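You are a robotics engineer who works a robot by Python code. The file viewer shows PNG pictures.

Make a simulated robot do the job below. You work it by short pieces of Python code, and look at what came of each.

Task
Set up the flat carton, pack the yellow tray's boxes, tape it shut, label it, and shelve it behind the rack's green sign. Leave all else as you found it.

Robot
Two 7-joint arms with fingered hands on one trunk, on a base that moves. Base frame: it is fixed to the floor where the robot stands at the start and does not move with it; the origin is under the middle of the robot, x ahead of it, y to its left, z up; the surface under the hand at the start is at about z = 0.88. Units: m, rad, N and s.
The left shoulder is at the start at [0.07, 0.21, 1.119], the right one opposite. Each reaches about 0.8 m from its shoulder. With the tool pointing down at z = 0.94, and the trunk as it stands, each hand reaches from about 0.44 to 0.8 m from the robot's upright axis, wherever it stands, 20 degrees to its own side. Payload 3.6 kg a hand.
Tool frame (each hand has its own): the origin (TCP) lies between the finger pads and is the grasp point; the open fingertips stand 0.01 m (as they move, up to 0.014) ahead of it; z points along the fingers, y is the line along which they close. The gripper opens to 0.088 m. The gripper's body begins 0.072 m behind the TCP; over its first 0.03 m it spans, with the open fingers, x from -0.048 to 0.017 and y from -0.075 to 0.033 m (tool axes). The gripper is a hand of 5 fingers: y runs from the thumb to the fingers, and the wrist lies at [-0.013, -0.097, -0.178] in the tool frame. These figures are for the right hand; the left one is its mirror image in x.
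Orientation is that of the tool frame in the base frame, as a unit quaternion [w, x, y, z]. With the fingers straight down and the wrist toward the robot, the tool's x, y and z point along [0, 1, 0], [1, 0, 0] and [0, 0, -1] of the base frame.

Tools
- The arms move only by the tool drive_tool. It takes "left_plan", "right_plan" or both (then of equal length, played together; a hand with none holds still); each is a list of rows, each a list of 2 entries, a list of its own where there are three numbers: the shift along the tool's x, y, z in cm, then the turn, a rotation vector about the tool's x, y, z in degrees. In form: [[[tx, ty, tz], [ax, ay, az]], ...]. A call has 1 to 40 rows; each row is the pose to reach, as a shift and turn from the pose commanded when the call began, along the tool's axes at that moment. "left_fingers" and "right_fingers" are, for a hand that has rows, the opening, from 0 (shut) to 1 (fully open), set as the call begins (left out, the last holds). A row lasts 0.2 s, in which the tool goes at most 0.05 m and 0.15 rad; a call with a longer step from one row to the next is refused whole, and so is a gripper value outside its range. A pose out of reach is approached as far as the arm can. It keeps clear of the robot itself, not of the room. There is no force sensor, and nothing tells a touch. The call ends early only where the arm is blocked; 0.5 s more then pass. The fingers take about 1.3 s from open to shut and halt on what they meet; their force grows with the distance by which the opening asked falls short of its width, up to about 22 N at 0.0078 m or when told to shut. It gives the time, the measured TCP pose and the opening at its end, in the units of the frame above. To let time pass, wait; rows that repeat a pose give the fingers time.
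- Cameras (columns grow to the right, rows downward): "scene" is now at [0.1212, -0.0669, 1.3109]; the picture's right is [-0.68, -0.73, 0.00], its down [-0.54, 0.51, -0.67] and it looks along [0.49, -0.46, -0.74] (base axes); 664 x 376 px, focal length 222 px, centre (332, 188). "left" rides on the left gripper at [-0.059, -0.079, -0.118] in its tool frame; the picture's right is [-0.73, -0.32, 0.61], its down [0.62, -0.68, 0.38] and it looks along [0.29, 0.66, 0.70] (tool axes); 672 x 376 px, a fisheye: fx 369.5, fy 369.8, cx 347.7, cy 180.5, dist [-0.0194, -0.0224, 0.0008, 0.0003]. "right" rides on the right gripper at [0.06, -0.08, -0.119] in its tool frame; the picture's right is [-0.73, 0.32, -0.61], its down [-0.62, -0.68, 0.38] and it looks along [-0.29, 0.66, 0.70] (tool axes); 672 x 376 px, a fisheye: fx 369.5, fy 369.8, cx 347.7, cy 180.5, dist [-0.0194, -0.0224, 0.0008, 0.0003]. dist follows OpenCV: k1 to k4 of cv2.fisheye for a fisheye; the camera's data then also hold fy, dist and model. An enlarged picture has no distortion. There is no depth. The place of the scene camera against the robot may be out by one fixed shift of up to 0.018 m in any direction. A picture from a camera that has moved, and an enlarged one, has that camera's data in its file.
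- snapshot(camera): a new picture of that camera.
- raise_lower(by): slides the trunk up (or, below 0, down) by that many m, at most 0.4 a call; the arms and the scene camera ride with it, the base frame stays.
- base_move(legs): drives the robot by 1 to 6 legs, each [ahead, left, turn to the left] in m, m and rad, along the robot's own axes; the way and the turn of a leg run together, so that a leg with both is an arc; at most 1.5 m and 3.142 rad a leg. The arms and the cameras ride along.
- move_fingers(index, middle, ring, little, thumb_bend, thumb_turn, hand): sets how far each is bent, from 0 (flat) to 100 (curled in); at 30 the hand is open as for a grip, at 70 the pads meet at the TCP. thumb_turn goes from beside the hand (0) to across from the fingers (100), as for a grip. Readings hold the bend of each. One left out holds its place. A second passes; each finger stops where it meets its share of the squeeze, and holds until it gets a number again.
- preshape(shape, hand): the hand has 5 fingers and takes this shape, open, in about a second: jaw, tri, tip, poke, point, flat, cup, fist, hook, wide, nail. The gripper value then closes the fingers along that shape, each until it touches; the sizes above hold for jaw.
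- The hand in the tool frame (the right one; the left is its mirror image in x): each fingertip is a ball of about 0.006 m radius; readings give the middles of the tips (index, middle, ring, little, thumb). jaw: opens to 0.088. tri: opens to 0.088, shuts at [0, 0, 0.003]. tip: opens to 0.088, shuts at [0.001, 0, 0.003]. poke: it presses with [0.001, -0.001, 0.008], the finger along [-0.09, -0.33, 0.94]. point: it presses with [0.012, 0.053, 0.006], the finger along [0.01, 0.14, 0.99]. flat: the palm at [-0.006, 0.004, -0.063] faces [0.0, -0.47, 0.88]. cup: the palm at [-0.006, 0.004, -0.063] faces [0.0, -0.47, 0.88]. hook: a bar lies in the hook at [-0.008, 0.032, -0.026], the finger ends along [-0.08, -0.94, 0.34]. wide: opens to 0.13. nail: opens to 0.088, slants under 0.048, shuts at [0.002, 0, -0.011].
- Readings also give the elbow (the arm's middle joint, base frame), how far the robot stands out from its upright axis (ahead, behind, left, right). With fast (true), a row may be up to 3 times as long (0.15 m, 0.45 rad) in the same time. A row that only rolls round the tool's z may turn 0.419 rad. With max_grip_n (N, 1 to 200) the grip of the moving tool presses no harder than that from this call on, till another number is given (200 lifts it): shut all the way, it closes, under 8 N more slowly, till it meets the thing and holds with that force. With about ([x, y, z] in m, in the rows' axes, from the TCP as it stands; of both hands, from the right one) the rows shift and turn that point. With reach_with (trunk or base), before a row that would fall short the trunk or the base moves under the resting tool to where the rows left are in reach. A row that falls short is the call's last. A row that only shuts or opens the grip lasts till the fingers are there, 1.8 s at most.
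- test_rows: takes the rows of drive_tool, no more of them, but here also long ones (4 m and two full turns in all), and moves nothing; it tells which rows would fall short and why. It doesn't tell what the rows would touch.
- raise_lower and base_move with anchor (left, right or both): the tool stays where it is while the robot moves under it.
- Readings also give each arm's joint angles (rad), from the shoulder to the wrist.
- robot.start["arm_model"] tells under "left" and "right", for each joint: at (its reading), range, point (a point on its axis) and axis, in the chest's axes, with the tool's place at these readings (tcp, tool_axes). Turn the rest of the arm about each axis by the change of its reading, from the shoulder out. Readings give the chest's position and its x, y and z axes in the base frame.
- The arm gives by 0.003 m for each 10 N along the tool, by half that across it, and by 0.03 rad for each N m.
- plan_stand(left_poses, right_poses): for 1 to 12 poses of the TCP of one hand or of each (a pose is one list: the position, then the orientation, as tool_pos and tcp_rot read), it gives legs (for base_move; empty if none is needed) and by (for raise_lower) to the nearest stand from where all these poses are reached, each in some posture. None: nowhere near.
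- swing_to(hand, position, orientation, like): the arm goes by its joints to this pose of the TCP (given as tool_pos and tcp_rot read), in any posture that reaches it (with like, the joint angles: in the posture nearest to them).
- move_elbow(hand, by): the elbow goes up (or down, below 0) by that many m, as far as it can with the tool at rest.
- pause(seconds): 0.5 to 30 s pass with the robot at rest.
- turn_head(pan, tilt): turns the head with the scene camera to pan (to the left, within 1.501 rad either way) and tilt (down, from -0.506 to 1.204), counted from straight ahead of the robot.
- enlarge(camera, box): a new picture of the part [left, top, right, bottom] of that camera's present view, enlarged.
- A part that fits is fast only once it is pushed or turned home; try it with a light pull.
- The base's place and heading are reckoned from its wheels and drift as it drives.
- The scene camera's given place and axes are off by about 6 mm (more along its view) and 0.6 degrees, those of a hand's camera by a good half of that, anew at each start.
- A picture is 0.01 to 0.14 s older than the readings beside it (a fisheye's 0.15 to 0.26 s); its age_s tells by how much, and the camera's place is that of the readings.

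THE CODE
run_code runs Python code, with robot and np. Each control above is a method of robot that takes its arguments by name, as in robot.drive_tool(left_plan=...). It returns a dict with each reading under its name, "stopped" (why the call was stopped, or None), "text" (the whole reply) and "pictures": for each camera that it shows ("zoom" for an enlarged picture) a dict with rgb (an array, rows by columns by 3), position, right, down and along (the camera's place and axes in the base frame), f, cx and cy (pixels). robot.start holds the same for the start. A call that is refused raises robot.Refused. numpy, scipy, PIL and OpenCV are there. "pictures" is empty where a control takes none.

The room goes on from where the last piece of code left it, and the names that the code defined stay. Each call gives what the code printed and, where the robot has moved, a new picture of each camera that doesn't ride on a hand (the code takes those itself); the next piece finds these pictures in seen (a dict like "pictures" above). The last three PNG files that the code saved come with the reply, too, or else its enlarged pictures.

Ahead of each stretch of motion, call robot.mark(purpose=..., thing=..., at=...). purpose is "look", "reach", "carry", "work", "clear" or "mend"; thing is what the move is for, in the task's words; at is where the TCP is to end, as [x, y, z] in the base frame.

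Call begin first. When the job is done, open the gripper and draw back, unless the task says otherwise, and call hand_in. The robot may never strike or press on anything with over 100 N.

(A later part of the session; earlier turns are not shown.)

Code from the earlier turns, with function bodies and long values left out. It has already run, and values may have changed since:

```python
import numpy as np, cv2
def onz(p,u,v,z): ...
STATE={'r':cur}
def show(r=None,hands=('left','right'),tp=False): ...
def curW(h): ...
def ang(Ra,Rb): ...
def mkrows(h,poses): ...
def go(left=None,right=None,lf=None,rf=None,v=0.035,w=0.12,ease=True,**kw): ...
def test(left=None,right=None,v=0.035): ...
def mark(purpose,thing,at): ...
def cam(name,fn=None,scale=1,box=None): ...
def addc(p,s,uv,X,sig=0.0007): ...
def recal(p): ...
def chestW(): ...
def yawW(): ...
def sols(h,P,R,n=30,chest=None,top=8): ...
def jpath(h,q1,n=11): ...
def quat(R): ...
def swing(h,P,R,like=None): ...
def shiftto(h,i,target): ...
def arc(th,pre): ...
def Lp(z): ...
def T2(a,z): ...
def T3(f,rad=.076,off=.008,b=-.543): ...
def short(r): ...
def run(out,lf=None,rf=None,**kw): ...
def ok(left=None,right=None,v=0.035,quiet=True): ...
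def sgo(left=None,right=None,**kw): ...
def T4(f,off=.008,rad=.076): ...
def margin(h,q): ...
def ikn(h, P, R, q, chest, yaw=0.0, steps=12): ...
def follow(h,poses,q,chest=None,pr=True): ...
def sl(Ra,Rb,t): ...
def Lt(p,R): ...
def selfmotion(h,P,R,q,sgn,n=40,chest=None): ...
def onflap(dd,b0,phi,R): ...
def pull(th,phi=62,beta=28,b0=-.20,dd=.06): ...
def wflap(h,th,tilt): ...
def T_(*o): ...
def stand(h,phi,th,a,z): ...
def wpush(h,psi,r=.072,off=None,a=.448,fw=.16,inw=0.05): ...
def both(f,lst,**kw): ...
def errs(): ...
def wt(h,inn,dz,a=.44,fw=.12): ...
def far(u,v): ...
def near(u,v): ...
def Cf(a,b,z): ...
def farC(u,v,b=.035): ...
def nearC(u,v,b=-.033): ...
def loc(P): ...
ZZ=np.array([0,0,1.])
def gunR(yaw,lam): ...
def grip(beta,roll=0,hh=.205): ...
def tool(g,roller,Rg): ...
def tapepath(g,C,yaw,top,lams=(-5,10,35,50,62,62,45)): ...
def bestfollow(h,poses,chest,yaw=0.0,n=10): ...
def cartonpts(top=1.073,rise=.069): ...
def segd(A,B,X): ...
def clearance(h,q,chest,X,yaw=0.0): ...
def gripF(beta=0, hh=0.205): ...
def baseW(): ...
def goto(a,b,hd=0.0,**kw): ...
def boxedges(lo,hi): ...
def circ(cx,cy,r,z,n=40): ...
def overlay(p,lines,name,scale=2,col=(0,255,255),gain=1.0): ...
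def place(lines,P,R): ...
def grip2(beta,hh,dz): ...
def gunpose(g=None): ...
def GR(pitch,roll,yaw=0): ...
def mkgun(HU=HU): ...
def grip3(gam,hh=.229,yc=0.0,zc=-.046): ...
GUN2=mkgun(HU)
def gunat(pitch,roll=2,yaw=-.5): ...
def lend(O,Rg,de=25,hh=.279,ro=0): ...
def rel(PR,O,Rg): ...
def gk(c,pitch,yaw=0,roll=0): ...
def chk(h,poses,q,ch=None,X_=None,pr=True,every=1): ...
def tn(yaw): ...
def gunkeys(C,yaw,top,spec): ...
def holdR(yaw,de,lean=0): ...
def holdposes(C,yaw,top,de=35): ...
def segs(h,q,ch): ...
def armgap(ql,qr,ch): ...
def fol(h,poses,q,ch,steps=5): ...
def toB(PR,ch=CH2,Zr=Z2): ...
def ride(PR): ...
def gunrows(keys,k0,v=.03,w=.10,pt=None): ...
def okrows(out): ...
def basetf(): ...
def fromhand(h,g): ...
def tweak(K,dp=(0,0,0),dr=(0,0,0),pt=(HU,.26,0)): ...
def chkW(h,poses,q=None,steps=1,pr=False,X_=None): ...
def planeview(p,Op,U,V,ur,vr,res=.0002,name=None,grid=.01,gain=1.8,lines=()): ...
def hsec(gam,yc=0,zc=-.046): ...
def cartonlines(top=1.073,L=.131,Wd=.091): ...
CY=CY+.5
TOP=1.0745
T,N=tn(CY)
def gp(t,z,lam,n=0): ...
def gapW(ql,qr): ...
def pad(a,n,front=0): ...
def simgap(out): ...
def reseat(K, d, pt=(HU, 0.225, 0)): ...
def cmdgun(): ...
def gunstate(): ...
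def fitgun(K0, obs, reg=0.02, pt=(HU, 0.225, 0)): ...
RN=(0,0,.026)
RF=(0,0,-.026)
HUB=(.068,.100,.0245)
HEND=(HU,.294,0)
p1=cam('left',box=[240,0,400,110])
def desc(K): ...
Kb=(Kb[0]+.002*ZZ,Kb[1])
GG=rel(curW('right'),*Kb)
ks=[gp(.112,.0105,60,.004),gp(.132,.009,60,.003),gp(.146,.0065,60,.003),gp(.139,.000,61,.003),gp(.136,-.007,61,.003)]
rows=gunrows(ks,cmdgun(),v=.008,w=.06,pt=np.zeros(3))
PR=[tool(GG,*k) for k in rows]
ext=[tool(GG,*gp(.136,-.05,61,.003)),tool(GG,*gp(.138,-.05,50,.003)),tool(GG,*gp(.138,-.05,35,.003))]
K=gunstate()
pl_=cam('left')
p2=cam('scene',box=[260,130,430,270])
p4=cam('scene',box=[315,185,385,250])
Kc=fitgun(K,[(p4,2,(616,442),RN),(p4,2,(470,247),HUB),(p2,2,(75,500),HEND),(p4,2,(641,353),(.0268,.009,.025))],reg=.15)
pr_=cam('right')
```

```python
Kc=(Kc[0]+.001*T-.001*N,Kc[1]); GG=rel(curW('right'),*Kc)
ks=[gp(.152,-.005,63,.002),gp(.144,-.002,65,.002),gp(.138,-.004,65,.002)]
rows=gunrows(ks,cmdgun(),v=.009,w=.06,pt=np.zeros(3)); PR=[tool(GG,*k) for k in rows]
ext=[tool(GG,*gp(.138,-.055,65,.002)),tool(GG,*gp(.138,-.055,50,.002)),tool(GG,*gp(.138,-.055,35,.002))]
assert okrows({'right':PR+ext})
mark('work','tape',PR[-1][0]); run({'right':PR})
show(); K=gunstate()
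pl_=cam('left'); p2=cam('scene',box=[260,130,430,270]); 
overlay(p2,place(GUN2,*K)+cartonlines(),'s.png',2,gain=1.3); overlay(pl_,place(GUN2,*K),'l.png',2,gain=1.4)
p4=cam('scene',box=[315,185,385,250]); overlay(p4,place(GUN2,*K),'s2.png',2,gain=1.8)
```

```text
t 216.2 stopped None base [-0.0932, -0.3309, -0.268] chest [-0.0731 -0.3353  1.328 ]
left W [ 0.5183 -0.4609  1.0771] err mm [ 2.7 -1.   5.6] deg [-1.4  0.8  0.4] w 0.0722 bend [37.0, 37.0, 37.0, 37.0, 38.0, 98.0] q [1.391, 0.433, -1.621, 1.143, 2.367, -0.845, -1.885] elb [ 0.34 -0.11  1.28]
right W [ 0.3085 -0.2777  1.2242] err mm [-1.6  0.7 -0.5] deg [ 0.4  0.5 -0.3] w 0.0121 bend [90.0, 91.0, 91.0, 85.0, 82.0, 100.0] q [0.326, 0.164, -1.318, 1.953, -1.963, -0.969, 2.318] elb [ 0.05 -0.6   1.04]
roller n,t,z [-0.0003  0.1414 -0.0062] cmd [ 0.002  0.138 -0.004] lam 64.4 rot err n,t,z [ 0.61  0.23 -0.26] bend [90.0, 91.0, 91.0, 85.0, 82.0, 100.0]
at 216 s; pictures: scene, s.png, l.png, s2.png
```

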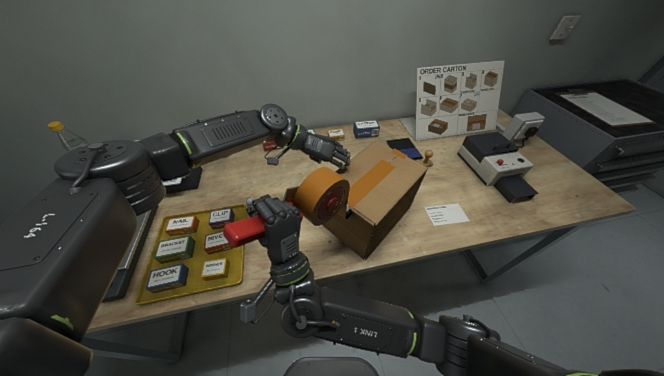

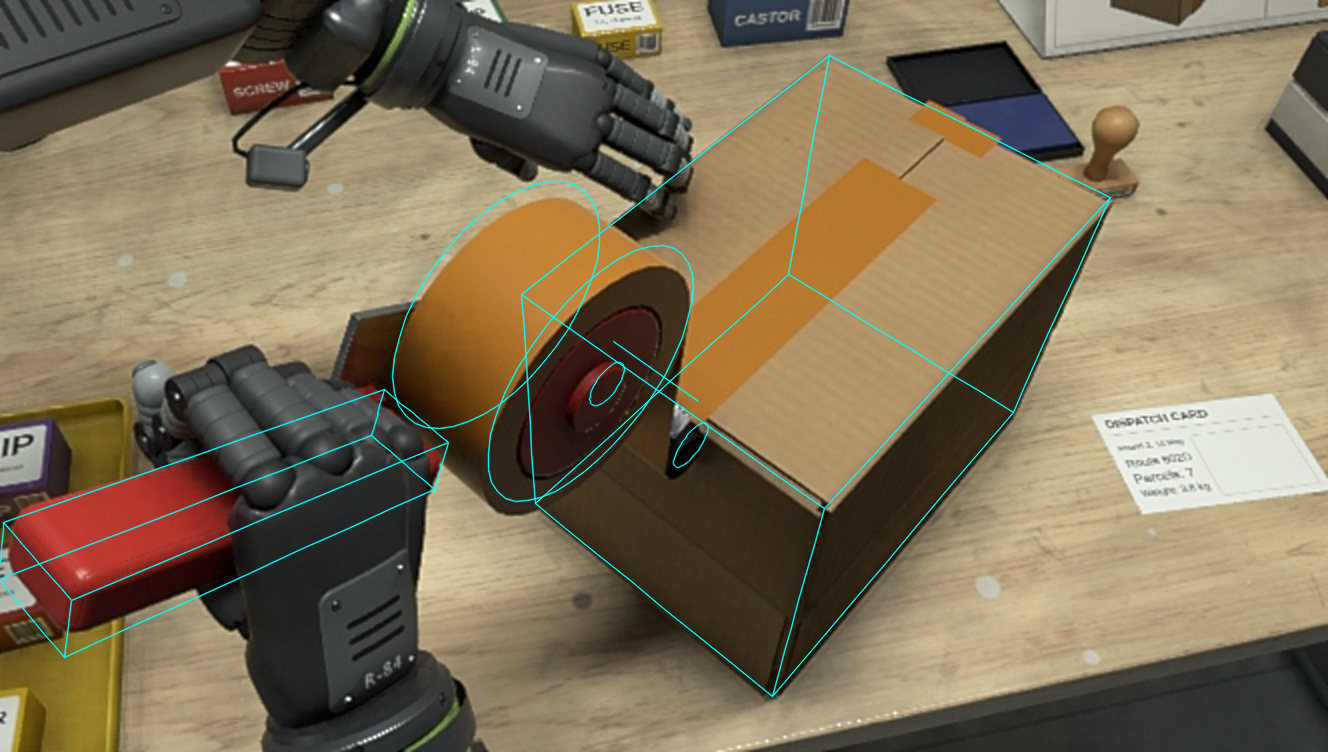

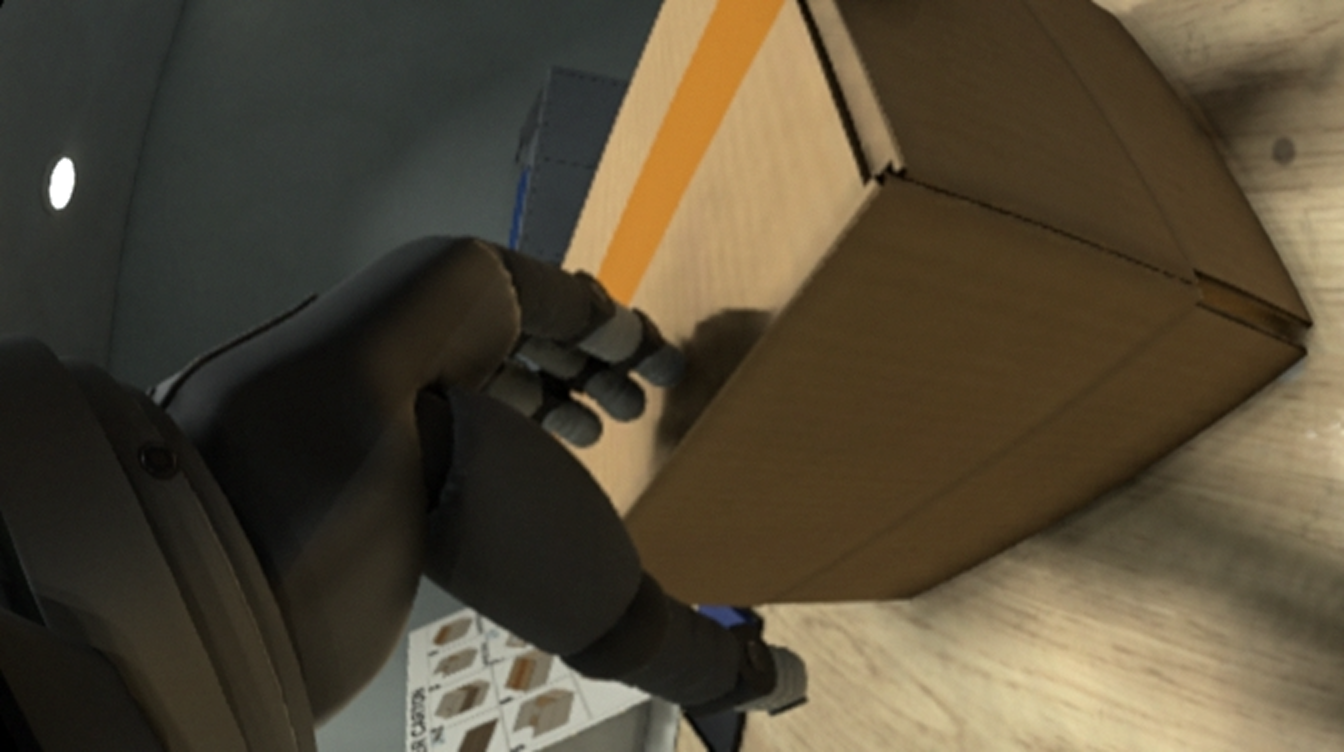

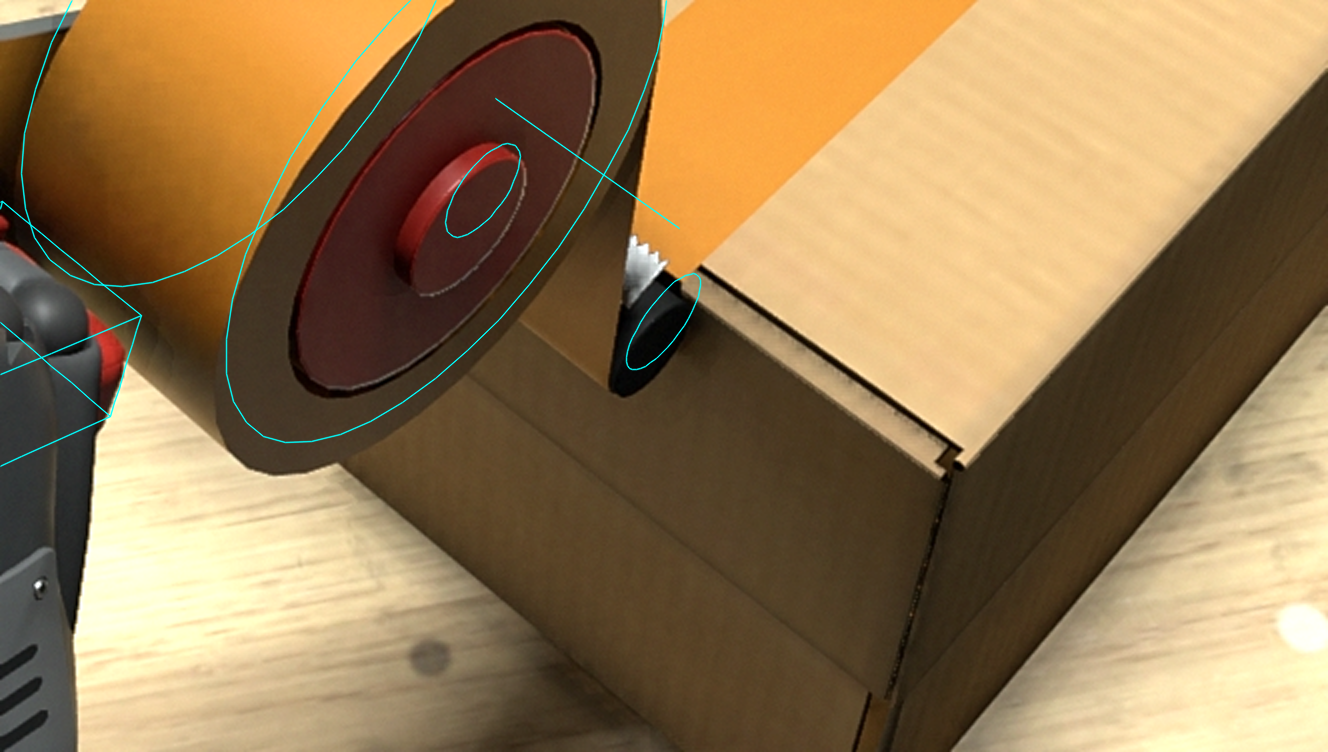

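```python
ks=[gp(.136,-.012,65,.003),gp(.136,-.052,65,.003)]
rows=gunrows(ks,cmdgun(),v=.009,w=.06,pt=np.zeros(3)); PR=[tool(GG,*k) for k in rows]
mark('work','tape',PR[-1][0]); run({'right':PR})
show(); K=gunstate()
pl_=cam('left'); p2=cam('scene',box=[260,130,430,270]); 
overlay(p2,place(GUN2,*K)+cartonlines(),'s.png',2,gain=1.3); overlay(pl_,place(GUN2,*K),'l.png',2,gain=1.4)
p4=cam('scene',box=[315,185,385,250]); overlay(p4,place(GUN2,*K),'s2.png',2,gain=1.8)
```

```text
t 218.2 stopped None base [-0.0932, -0.3309, -0.268] chest [-0.0768 -0.3324  1.3282]
left W [ 0.5155 -0.4573  1.0774] err mm [-0.1  2.7  5.9] deg [-1.2  0.6  0.6] w 0.0713 bend [39.0, 37.0, 37.0, 37.0, 38.0, 98.0] q [1.391, 0.428, -1.623, 1.136, 2.363, -0.846, -1.88] elb [ 0.34 -0.1   1.28]
right W [ 0.3074 -0.275   1.181 ] err mm [-4.7  4.5  4.3] deg [-3.8 -1.2 -1.9] w 0.0123 bend [90.0, 91.0, 90.0, 84.0, 82.0, 100.0] q [0.337, 0.192, -1.367, 1.833, -2.058, -1.045, 2.391] elb [ 0.05 -0.61  1.04]
roller n,t,z [-0.0078  0.1346 -0.0342] cmd [ 0.003  0.136 -0.052] lam 68.8 rot err n,t,z [-3.78  1.31 -1.94] bend [90.0, 91.0, 90.0, 84.0, 82.0, 100.0]
at 218 s; pictures: scene, s.png, l.png, s2.png
```

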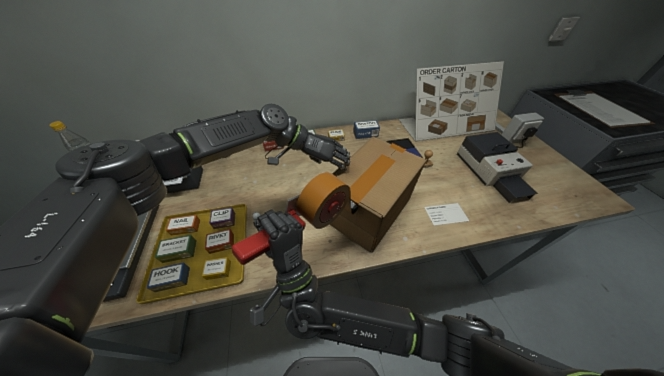

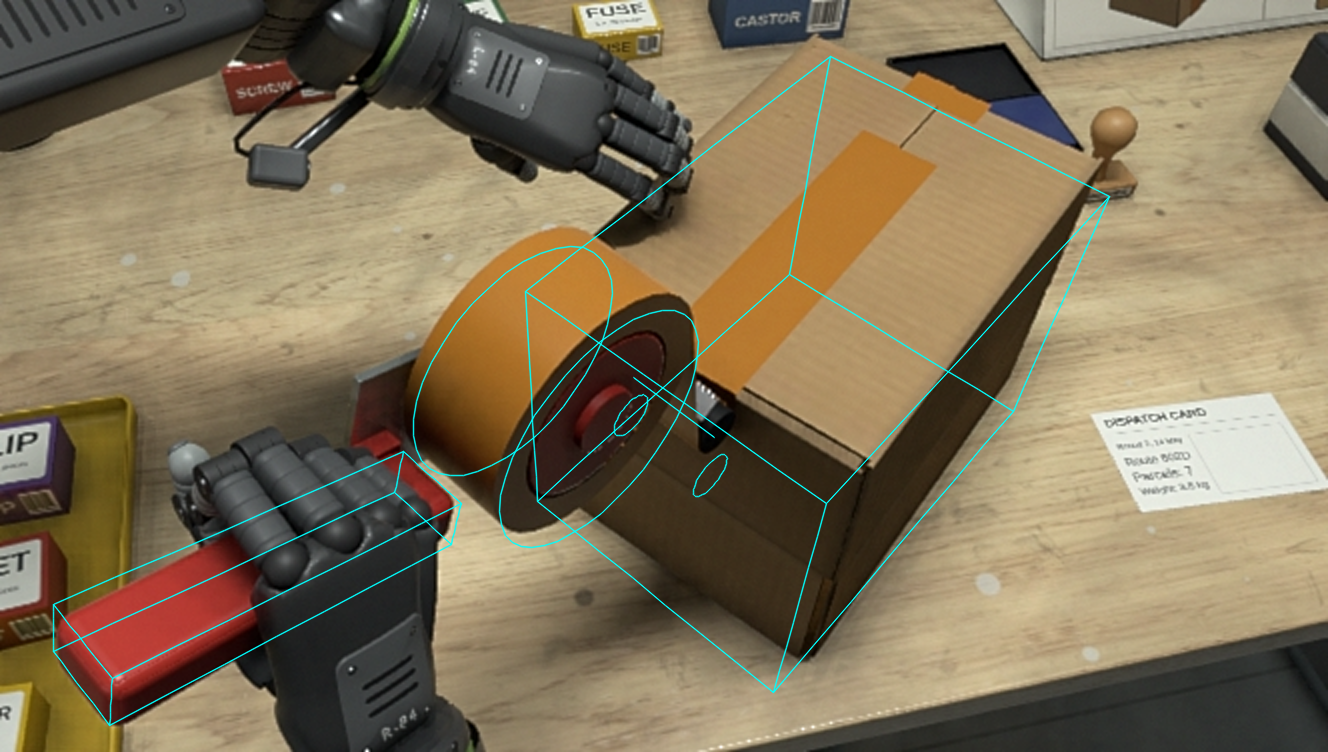

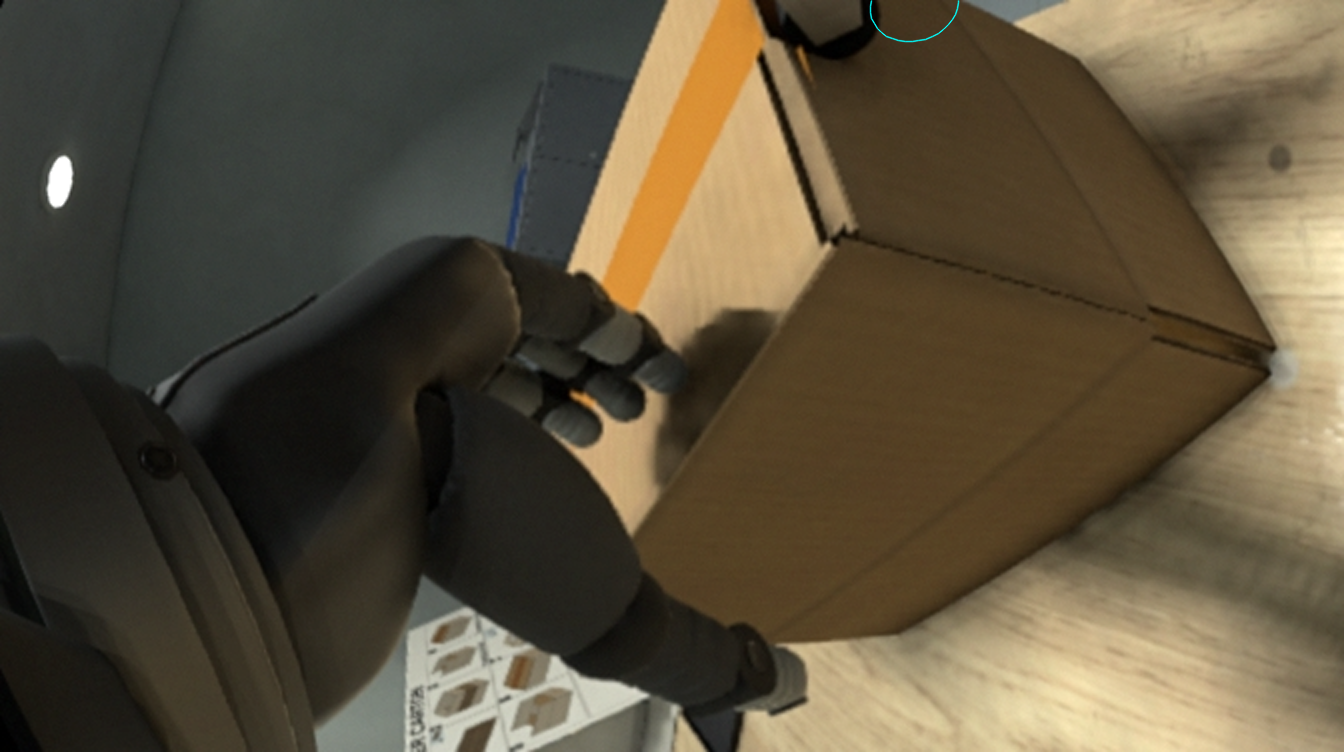

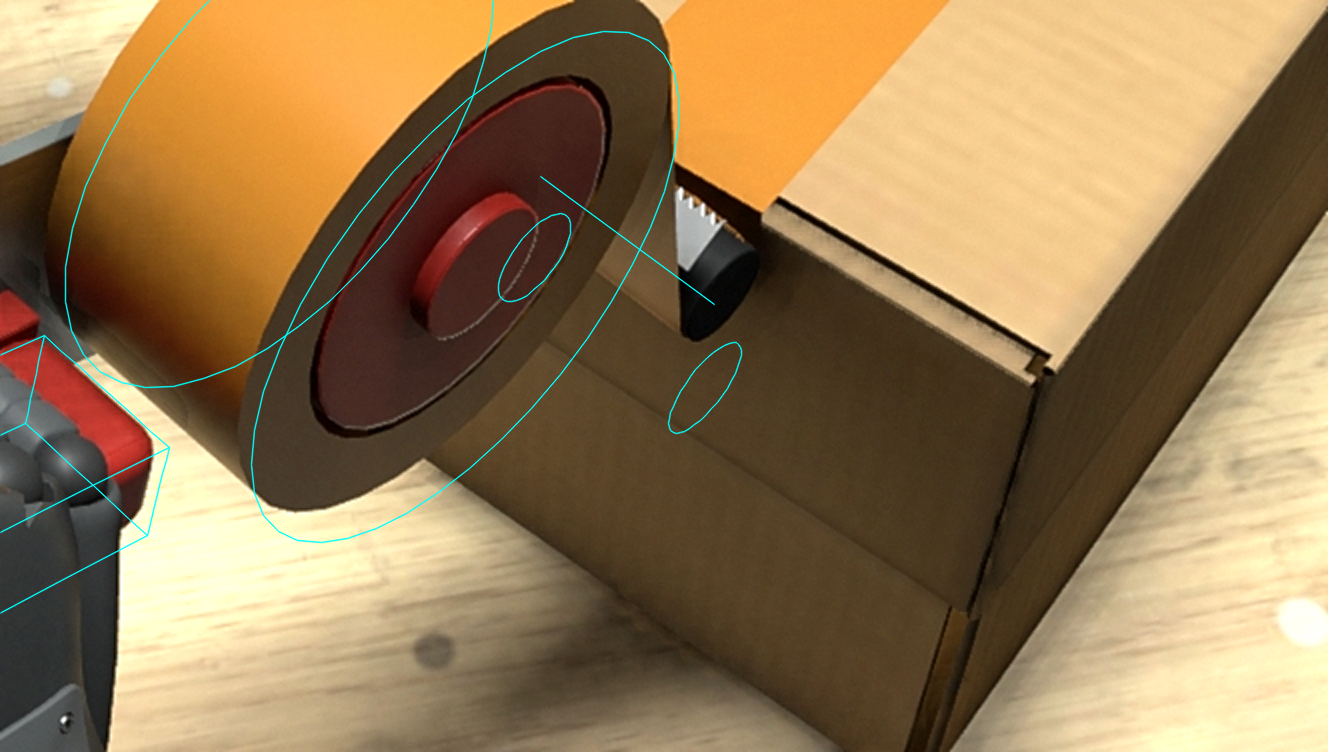

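```python
ks=[gp(.140,-.03,65,.003),gp(.150,-.035,65,.003)]
rows=gunrows(ks,cmdgun(),v=.009,w=.06,pt=np.zeros(3)); PR=[tool(GG,*k) for k in rows]
mark('mend','tape gun',PR[-1][0]); run({'right':PR})
show(); K=gunstate()
pl_=cam('left'); p2=cam('scene',box=[260,120,440,270]); 
overlay(p2,place(GUN2,*K)+cartonlines(),'s.png',2,gain=1.3); 
p1=cam('left',box=[340,0,520,130]); overlay(p1,place(GUN2,*K),'l.png',1.5,gain=1.8)
p4=cam('scene',box=[320,180,390,245]); overlay(p4,[],'s2.png',2,gain=1.8)
```

```text
t 219.8 stopped None base [-0.0931, -0.331, -0.268] chest [-0.0722 -0.3357  1.3273]
left W [ 0.5177 -0.4579  1.0773] err mm [2.2 2.1 5.8] deg [-1.1  1.2  0.2] w 0.0728 bend [35.0, 37.0, 37.0, 37.0, 38.0, 98.0] q [1.393, 0.435, -1.621, 1.143, 2.368, -0.855, -1.883] elb [ 0.34 -0.1   1.28]
right W [ 0.3038 -0.2677  1.1937] err mm [-0.1  0.4  0. ] deg [0.3 0.2 0.2] w 0.0113 bend [90.0, 91.0, 91.0, 86.0, 81.0, 100.0] q [0.326, 0.157, -1.374, 1.852, -2.033, -1.049, 2.402] elb [ 0.05 -0.6   1.04]
roller n,t,z [ 0.0037  0.1513 -0.0362] cmd [ 0.003  0.15  -0.035] lam 64.6 rot err n,t,z [ 0.38 -0.03  0.15] bend [90.0, 91.0, 91.0, 86.0, 81.0, 100.0]
at 220 s; pictures: scene, s.png, l.png, s2.png
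```

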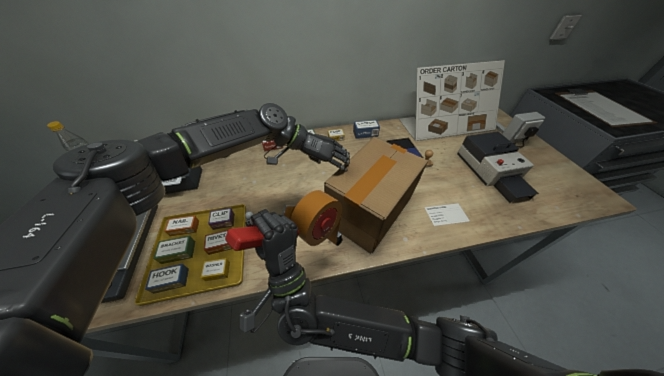

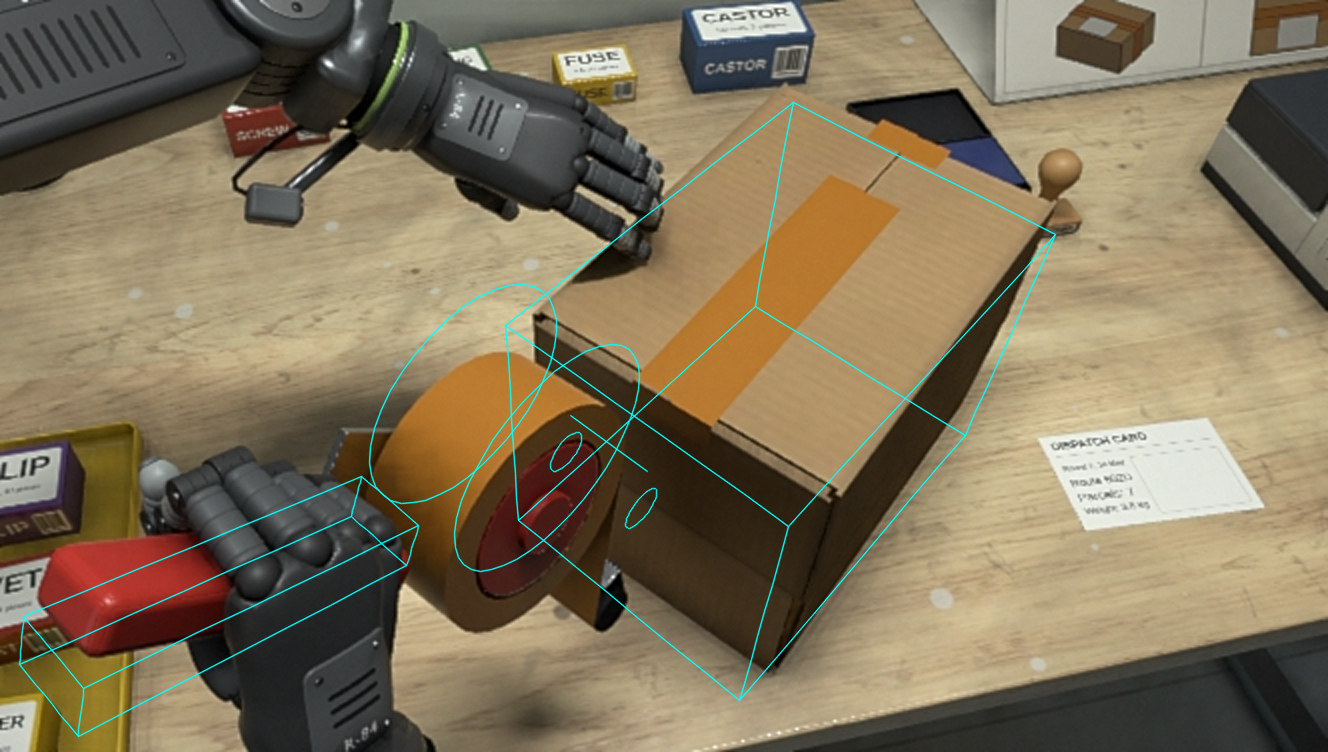

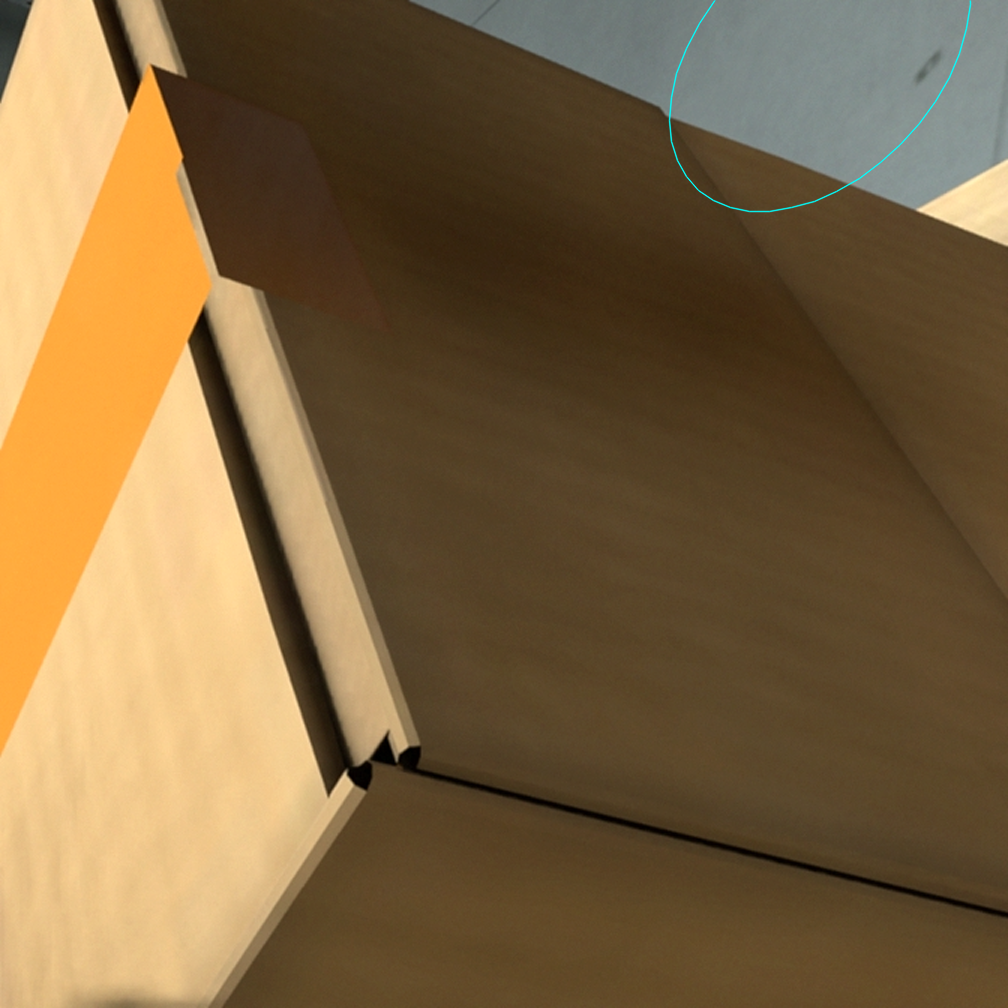

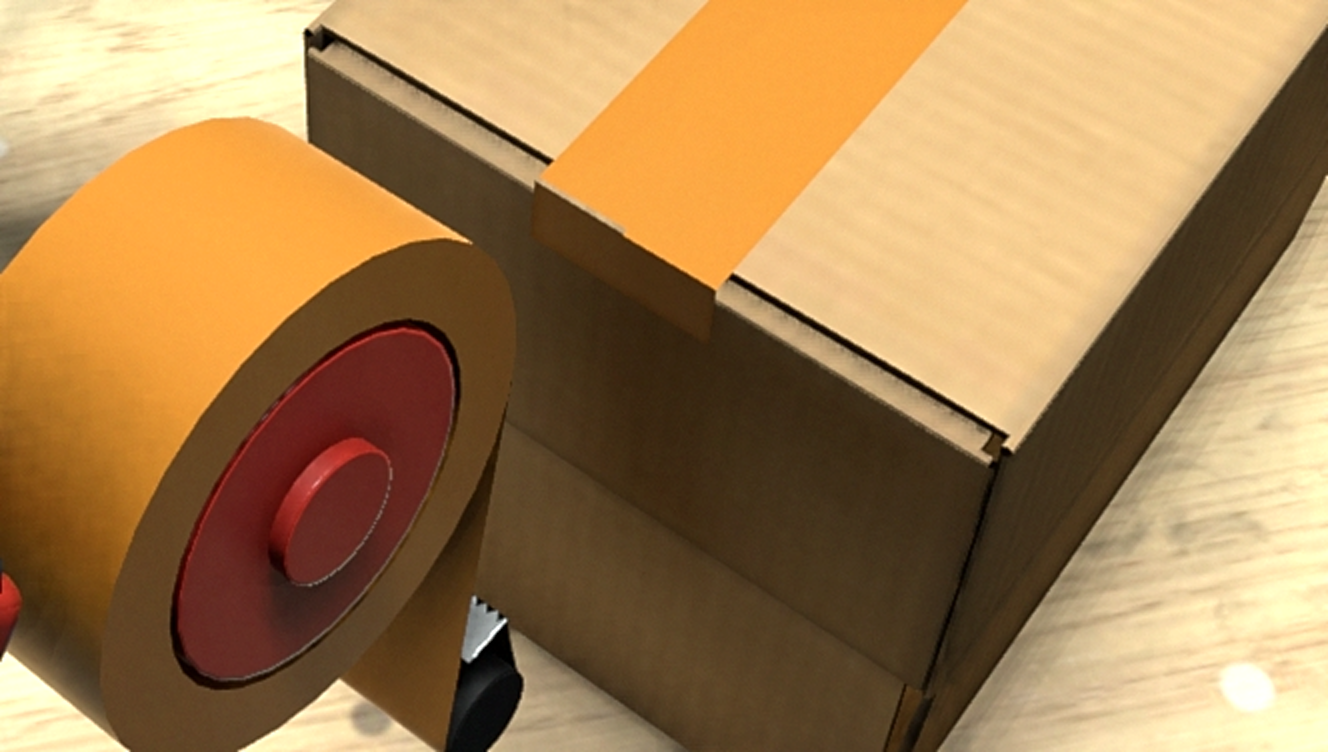

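```python
Kd=fitgun(K,[(p4,2,(487,718),RN),(p4,2,(317,505),HUB),(p2,2,(66,603),HEND),(p4,2,(509,620),(.0268,.009,.025))],reg=.1)
desc(Kd); print(STATE['r']['right_fingertips'])
p5=cam('scene',box=[215,190,355,300]); overlay(p5,place(GUN2,*Kd),'s.png',2,gain=1.6)
pr_=cam('right'); overlay(pr_,place(GUN2,*Kd),'r.png',2,gain=1.6)
p6=cam('scene',box=[412,58,510,142]); overlay(p6,[],'s2.png',2,gain=1.1)
for nm,uv in (('far lead',(535,315)),('near lead',(840,494)),('near start',(1056,203)),('far start',(783,86))): print(nm,loc(onz(p2,uv[0]/2,uv[1]/2,1.072)).round(4))
for nm,uv in (('gap a',(868,192)),('gap b',(899,154))): print(nm,loc(onz(p2,uv[0]/2,uv[1]/2,1.074)).round(4))
```

```text
fit [ 0.0013 -0.003  -0.0022] [ -2.7   5.3 -14.8] res mm [1.1 2.6 1.8 0.6]
roller n,t,z [-0.0112  0.1893 -0.0776] lam 50.0 side n,t,z [-0.995 -0.014  0.103]
[[0.0047, -0.0075, -0.0337], [-0.0093, -0.0126, -0.0338], [-0.0189, -0.0215, -0.0378], [-0.0266, -0.0179, -0.0313], [0.0053, 0.0054, -0.0101]]
far lead [0.0849 0.1147 1.072 ]
near lead [-0.0986  0.0999  1.072 ]
near start [-0.0787 -0.1574  1.072 ]
far start [ 0.1061 -0.142   1.072 ]
gap a [ 0.0071 -0.0884  1.074 ]
gap b [ 0.0122 -0.1311  1.074 ]
at 220 s; pictures: s.png, r.png, s2.png
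```

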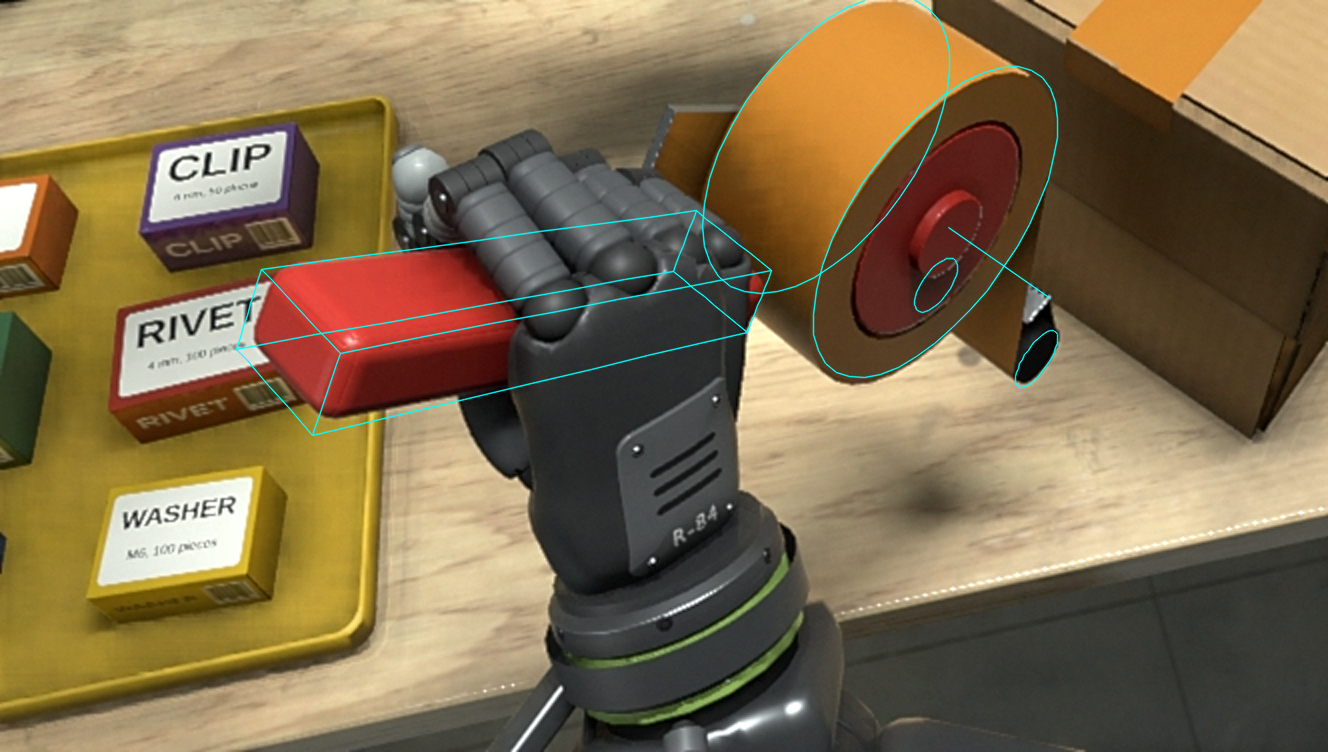

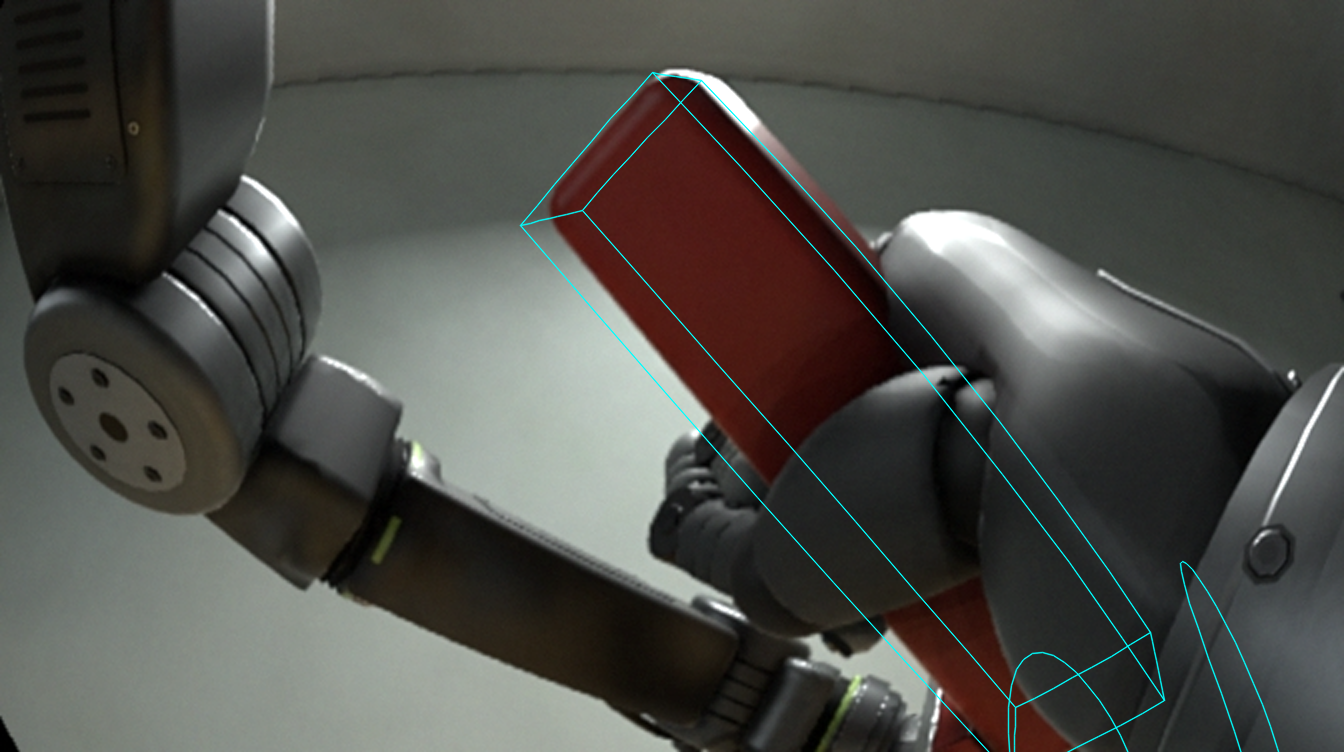

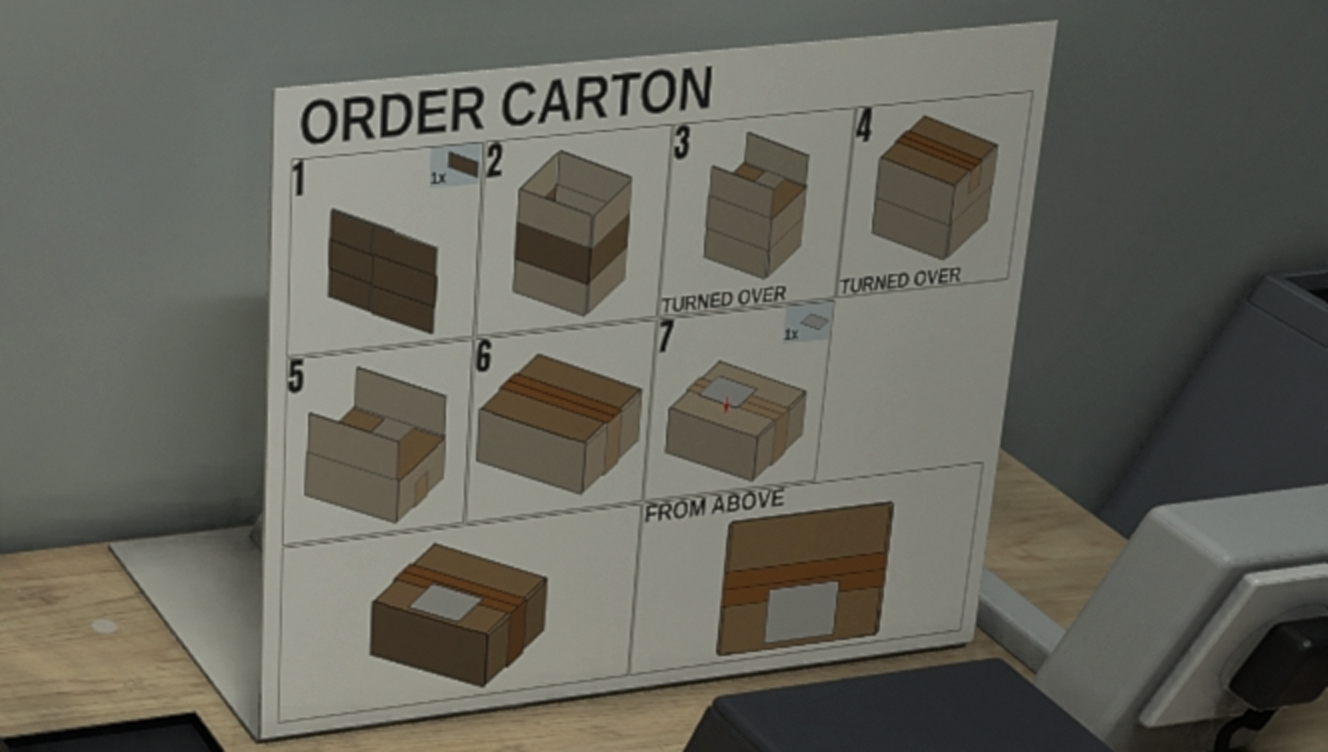

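```python
CC=Cf(.0034,-.0212,0); CY=CY+4.6; T,N=tn(CY); print(CC,CY); X=cartonpts(1.075,0)
GG=rel(curW('right'),*Kd); desc(Kd)
ks=[gp(.162,-.058,54,.0),gp(.1475,-.048,56,.0),gp(.1375,-.034,56,.0)]
rows=gunrows(ks,cmdgun(),v=.011,w=.06,pt=np.zeros(3)); PR=[tool(GG,*k) for k in rows]
ext=[tool(GG,*gp(.152,-.05,52)),tool(GG,*gp(.153,-.085,48))]
print(chkW('right',PR[-1:]+ext,pr=True)[:2])
assert okrows({'right':PR+ext})
mark('work','tape',PR[-1][0]); run({'right':PR})
show(); K=gunstate()
p2=cam('scene',box=[260,120,440,270]); overlay(p2,place(GUN2,*K)+cartonlines(),'s.png',2,gain=1.3); 
p1=cam('left',box=[340,0,520,130]); overlay(p1,place(GUN2,*K),'l.png',1.5,gain=2.2)
p4=cam('scene',box=[320,180,390,245]); overlay(p4,place(GUN2,*K),'s2.png',2,gain=2)
```

```text
[ 0.4687 -0.5835  0.    ] 40.464377375778206
roller n,t,z [ 0.0024  0.211  -0.0776] lam 49.7 side n,t,z [-0.993  0.066  0.103]
   r [ 0.4   0.34 -1.28  1.97 -2.12 -0.98  2.6 ] 0.4 elb [ 0.06 -0.65  1.06] [0.216, 0.121, 0.141, 0.232]
   r [ 0.37  0.32 -1.28  1.96 -2.1  -1.01  2.61] 0.39 elb [ 0.05 -0.65  1.05] [0.219, 0.132, 0.148, 0.239]
   r [ 0.35  0.32 -1.28  1.9  -2.1  -1.08  2.69] 0.31 elb [ 0.04 -0.65  1.05] [0.223, 0.132, 0.131, 0.229]
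(0.31, 0.121)
t 222.2 stopped None base [-0.0931, -0.3309, -0.268] chest [-0.0733 -0.335   1.3279]
left W [ 0.5161 -0.4587  1.0772] err mm [0.5 1.3 5.7] deg [-1.2  1.1 -0.1] w 0.0719 bend [37.0, 37.0, 37.0, 37.0, 38.0, 98.0] q [1.391, 0.433, -1.62, 1.141, 2.368, -0.86, -1.887] elb [ 0.34 -0.1   1.28]
right W [ 0.3105 -0.324   1.2265] err mm [ 0.2  0.8 -0.4] deg [ 0.4  0.3 -0.1] w 0.0112 bend [90.0, 91.0, 91.0, 86.0, 81.0, 100.0] q [0.44, 0.346, -1.328, 1.969, -2.077, -1.03, 2.567] elb [ 0.07 -0.66  1.06]
roller n,t,z [ 0.0006  0.1397 -0.0358] cmd [ 0.      0.1375 -0.034 ] lam 55.5 rot err n,t,z [ 0.52 -0.02 -0.07] bend [90.0, 91.0, 91.0, 86.0, 81.0, 100.0]
at 222 s; pictures: scene, s.png, l.png, s2.png
```

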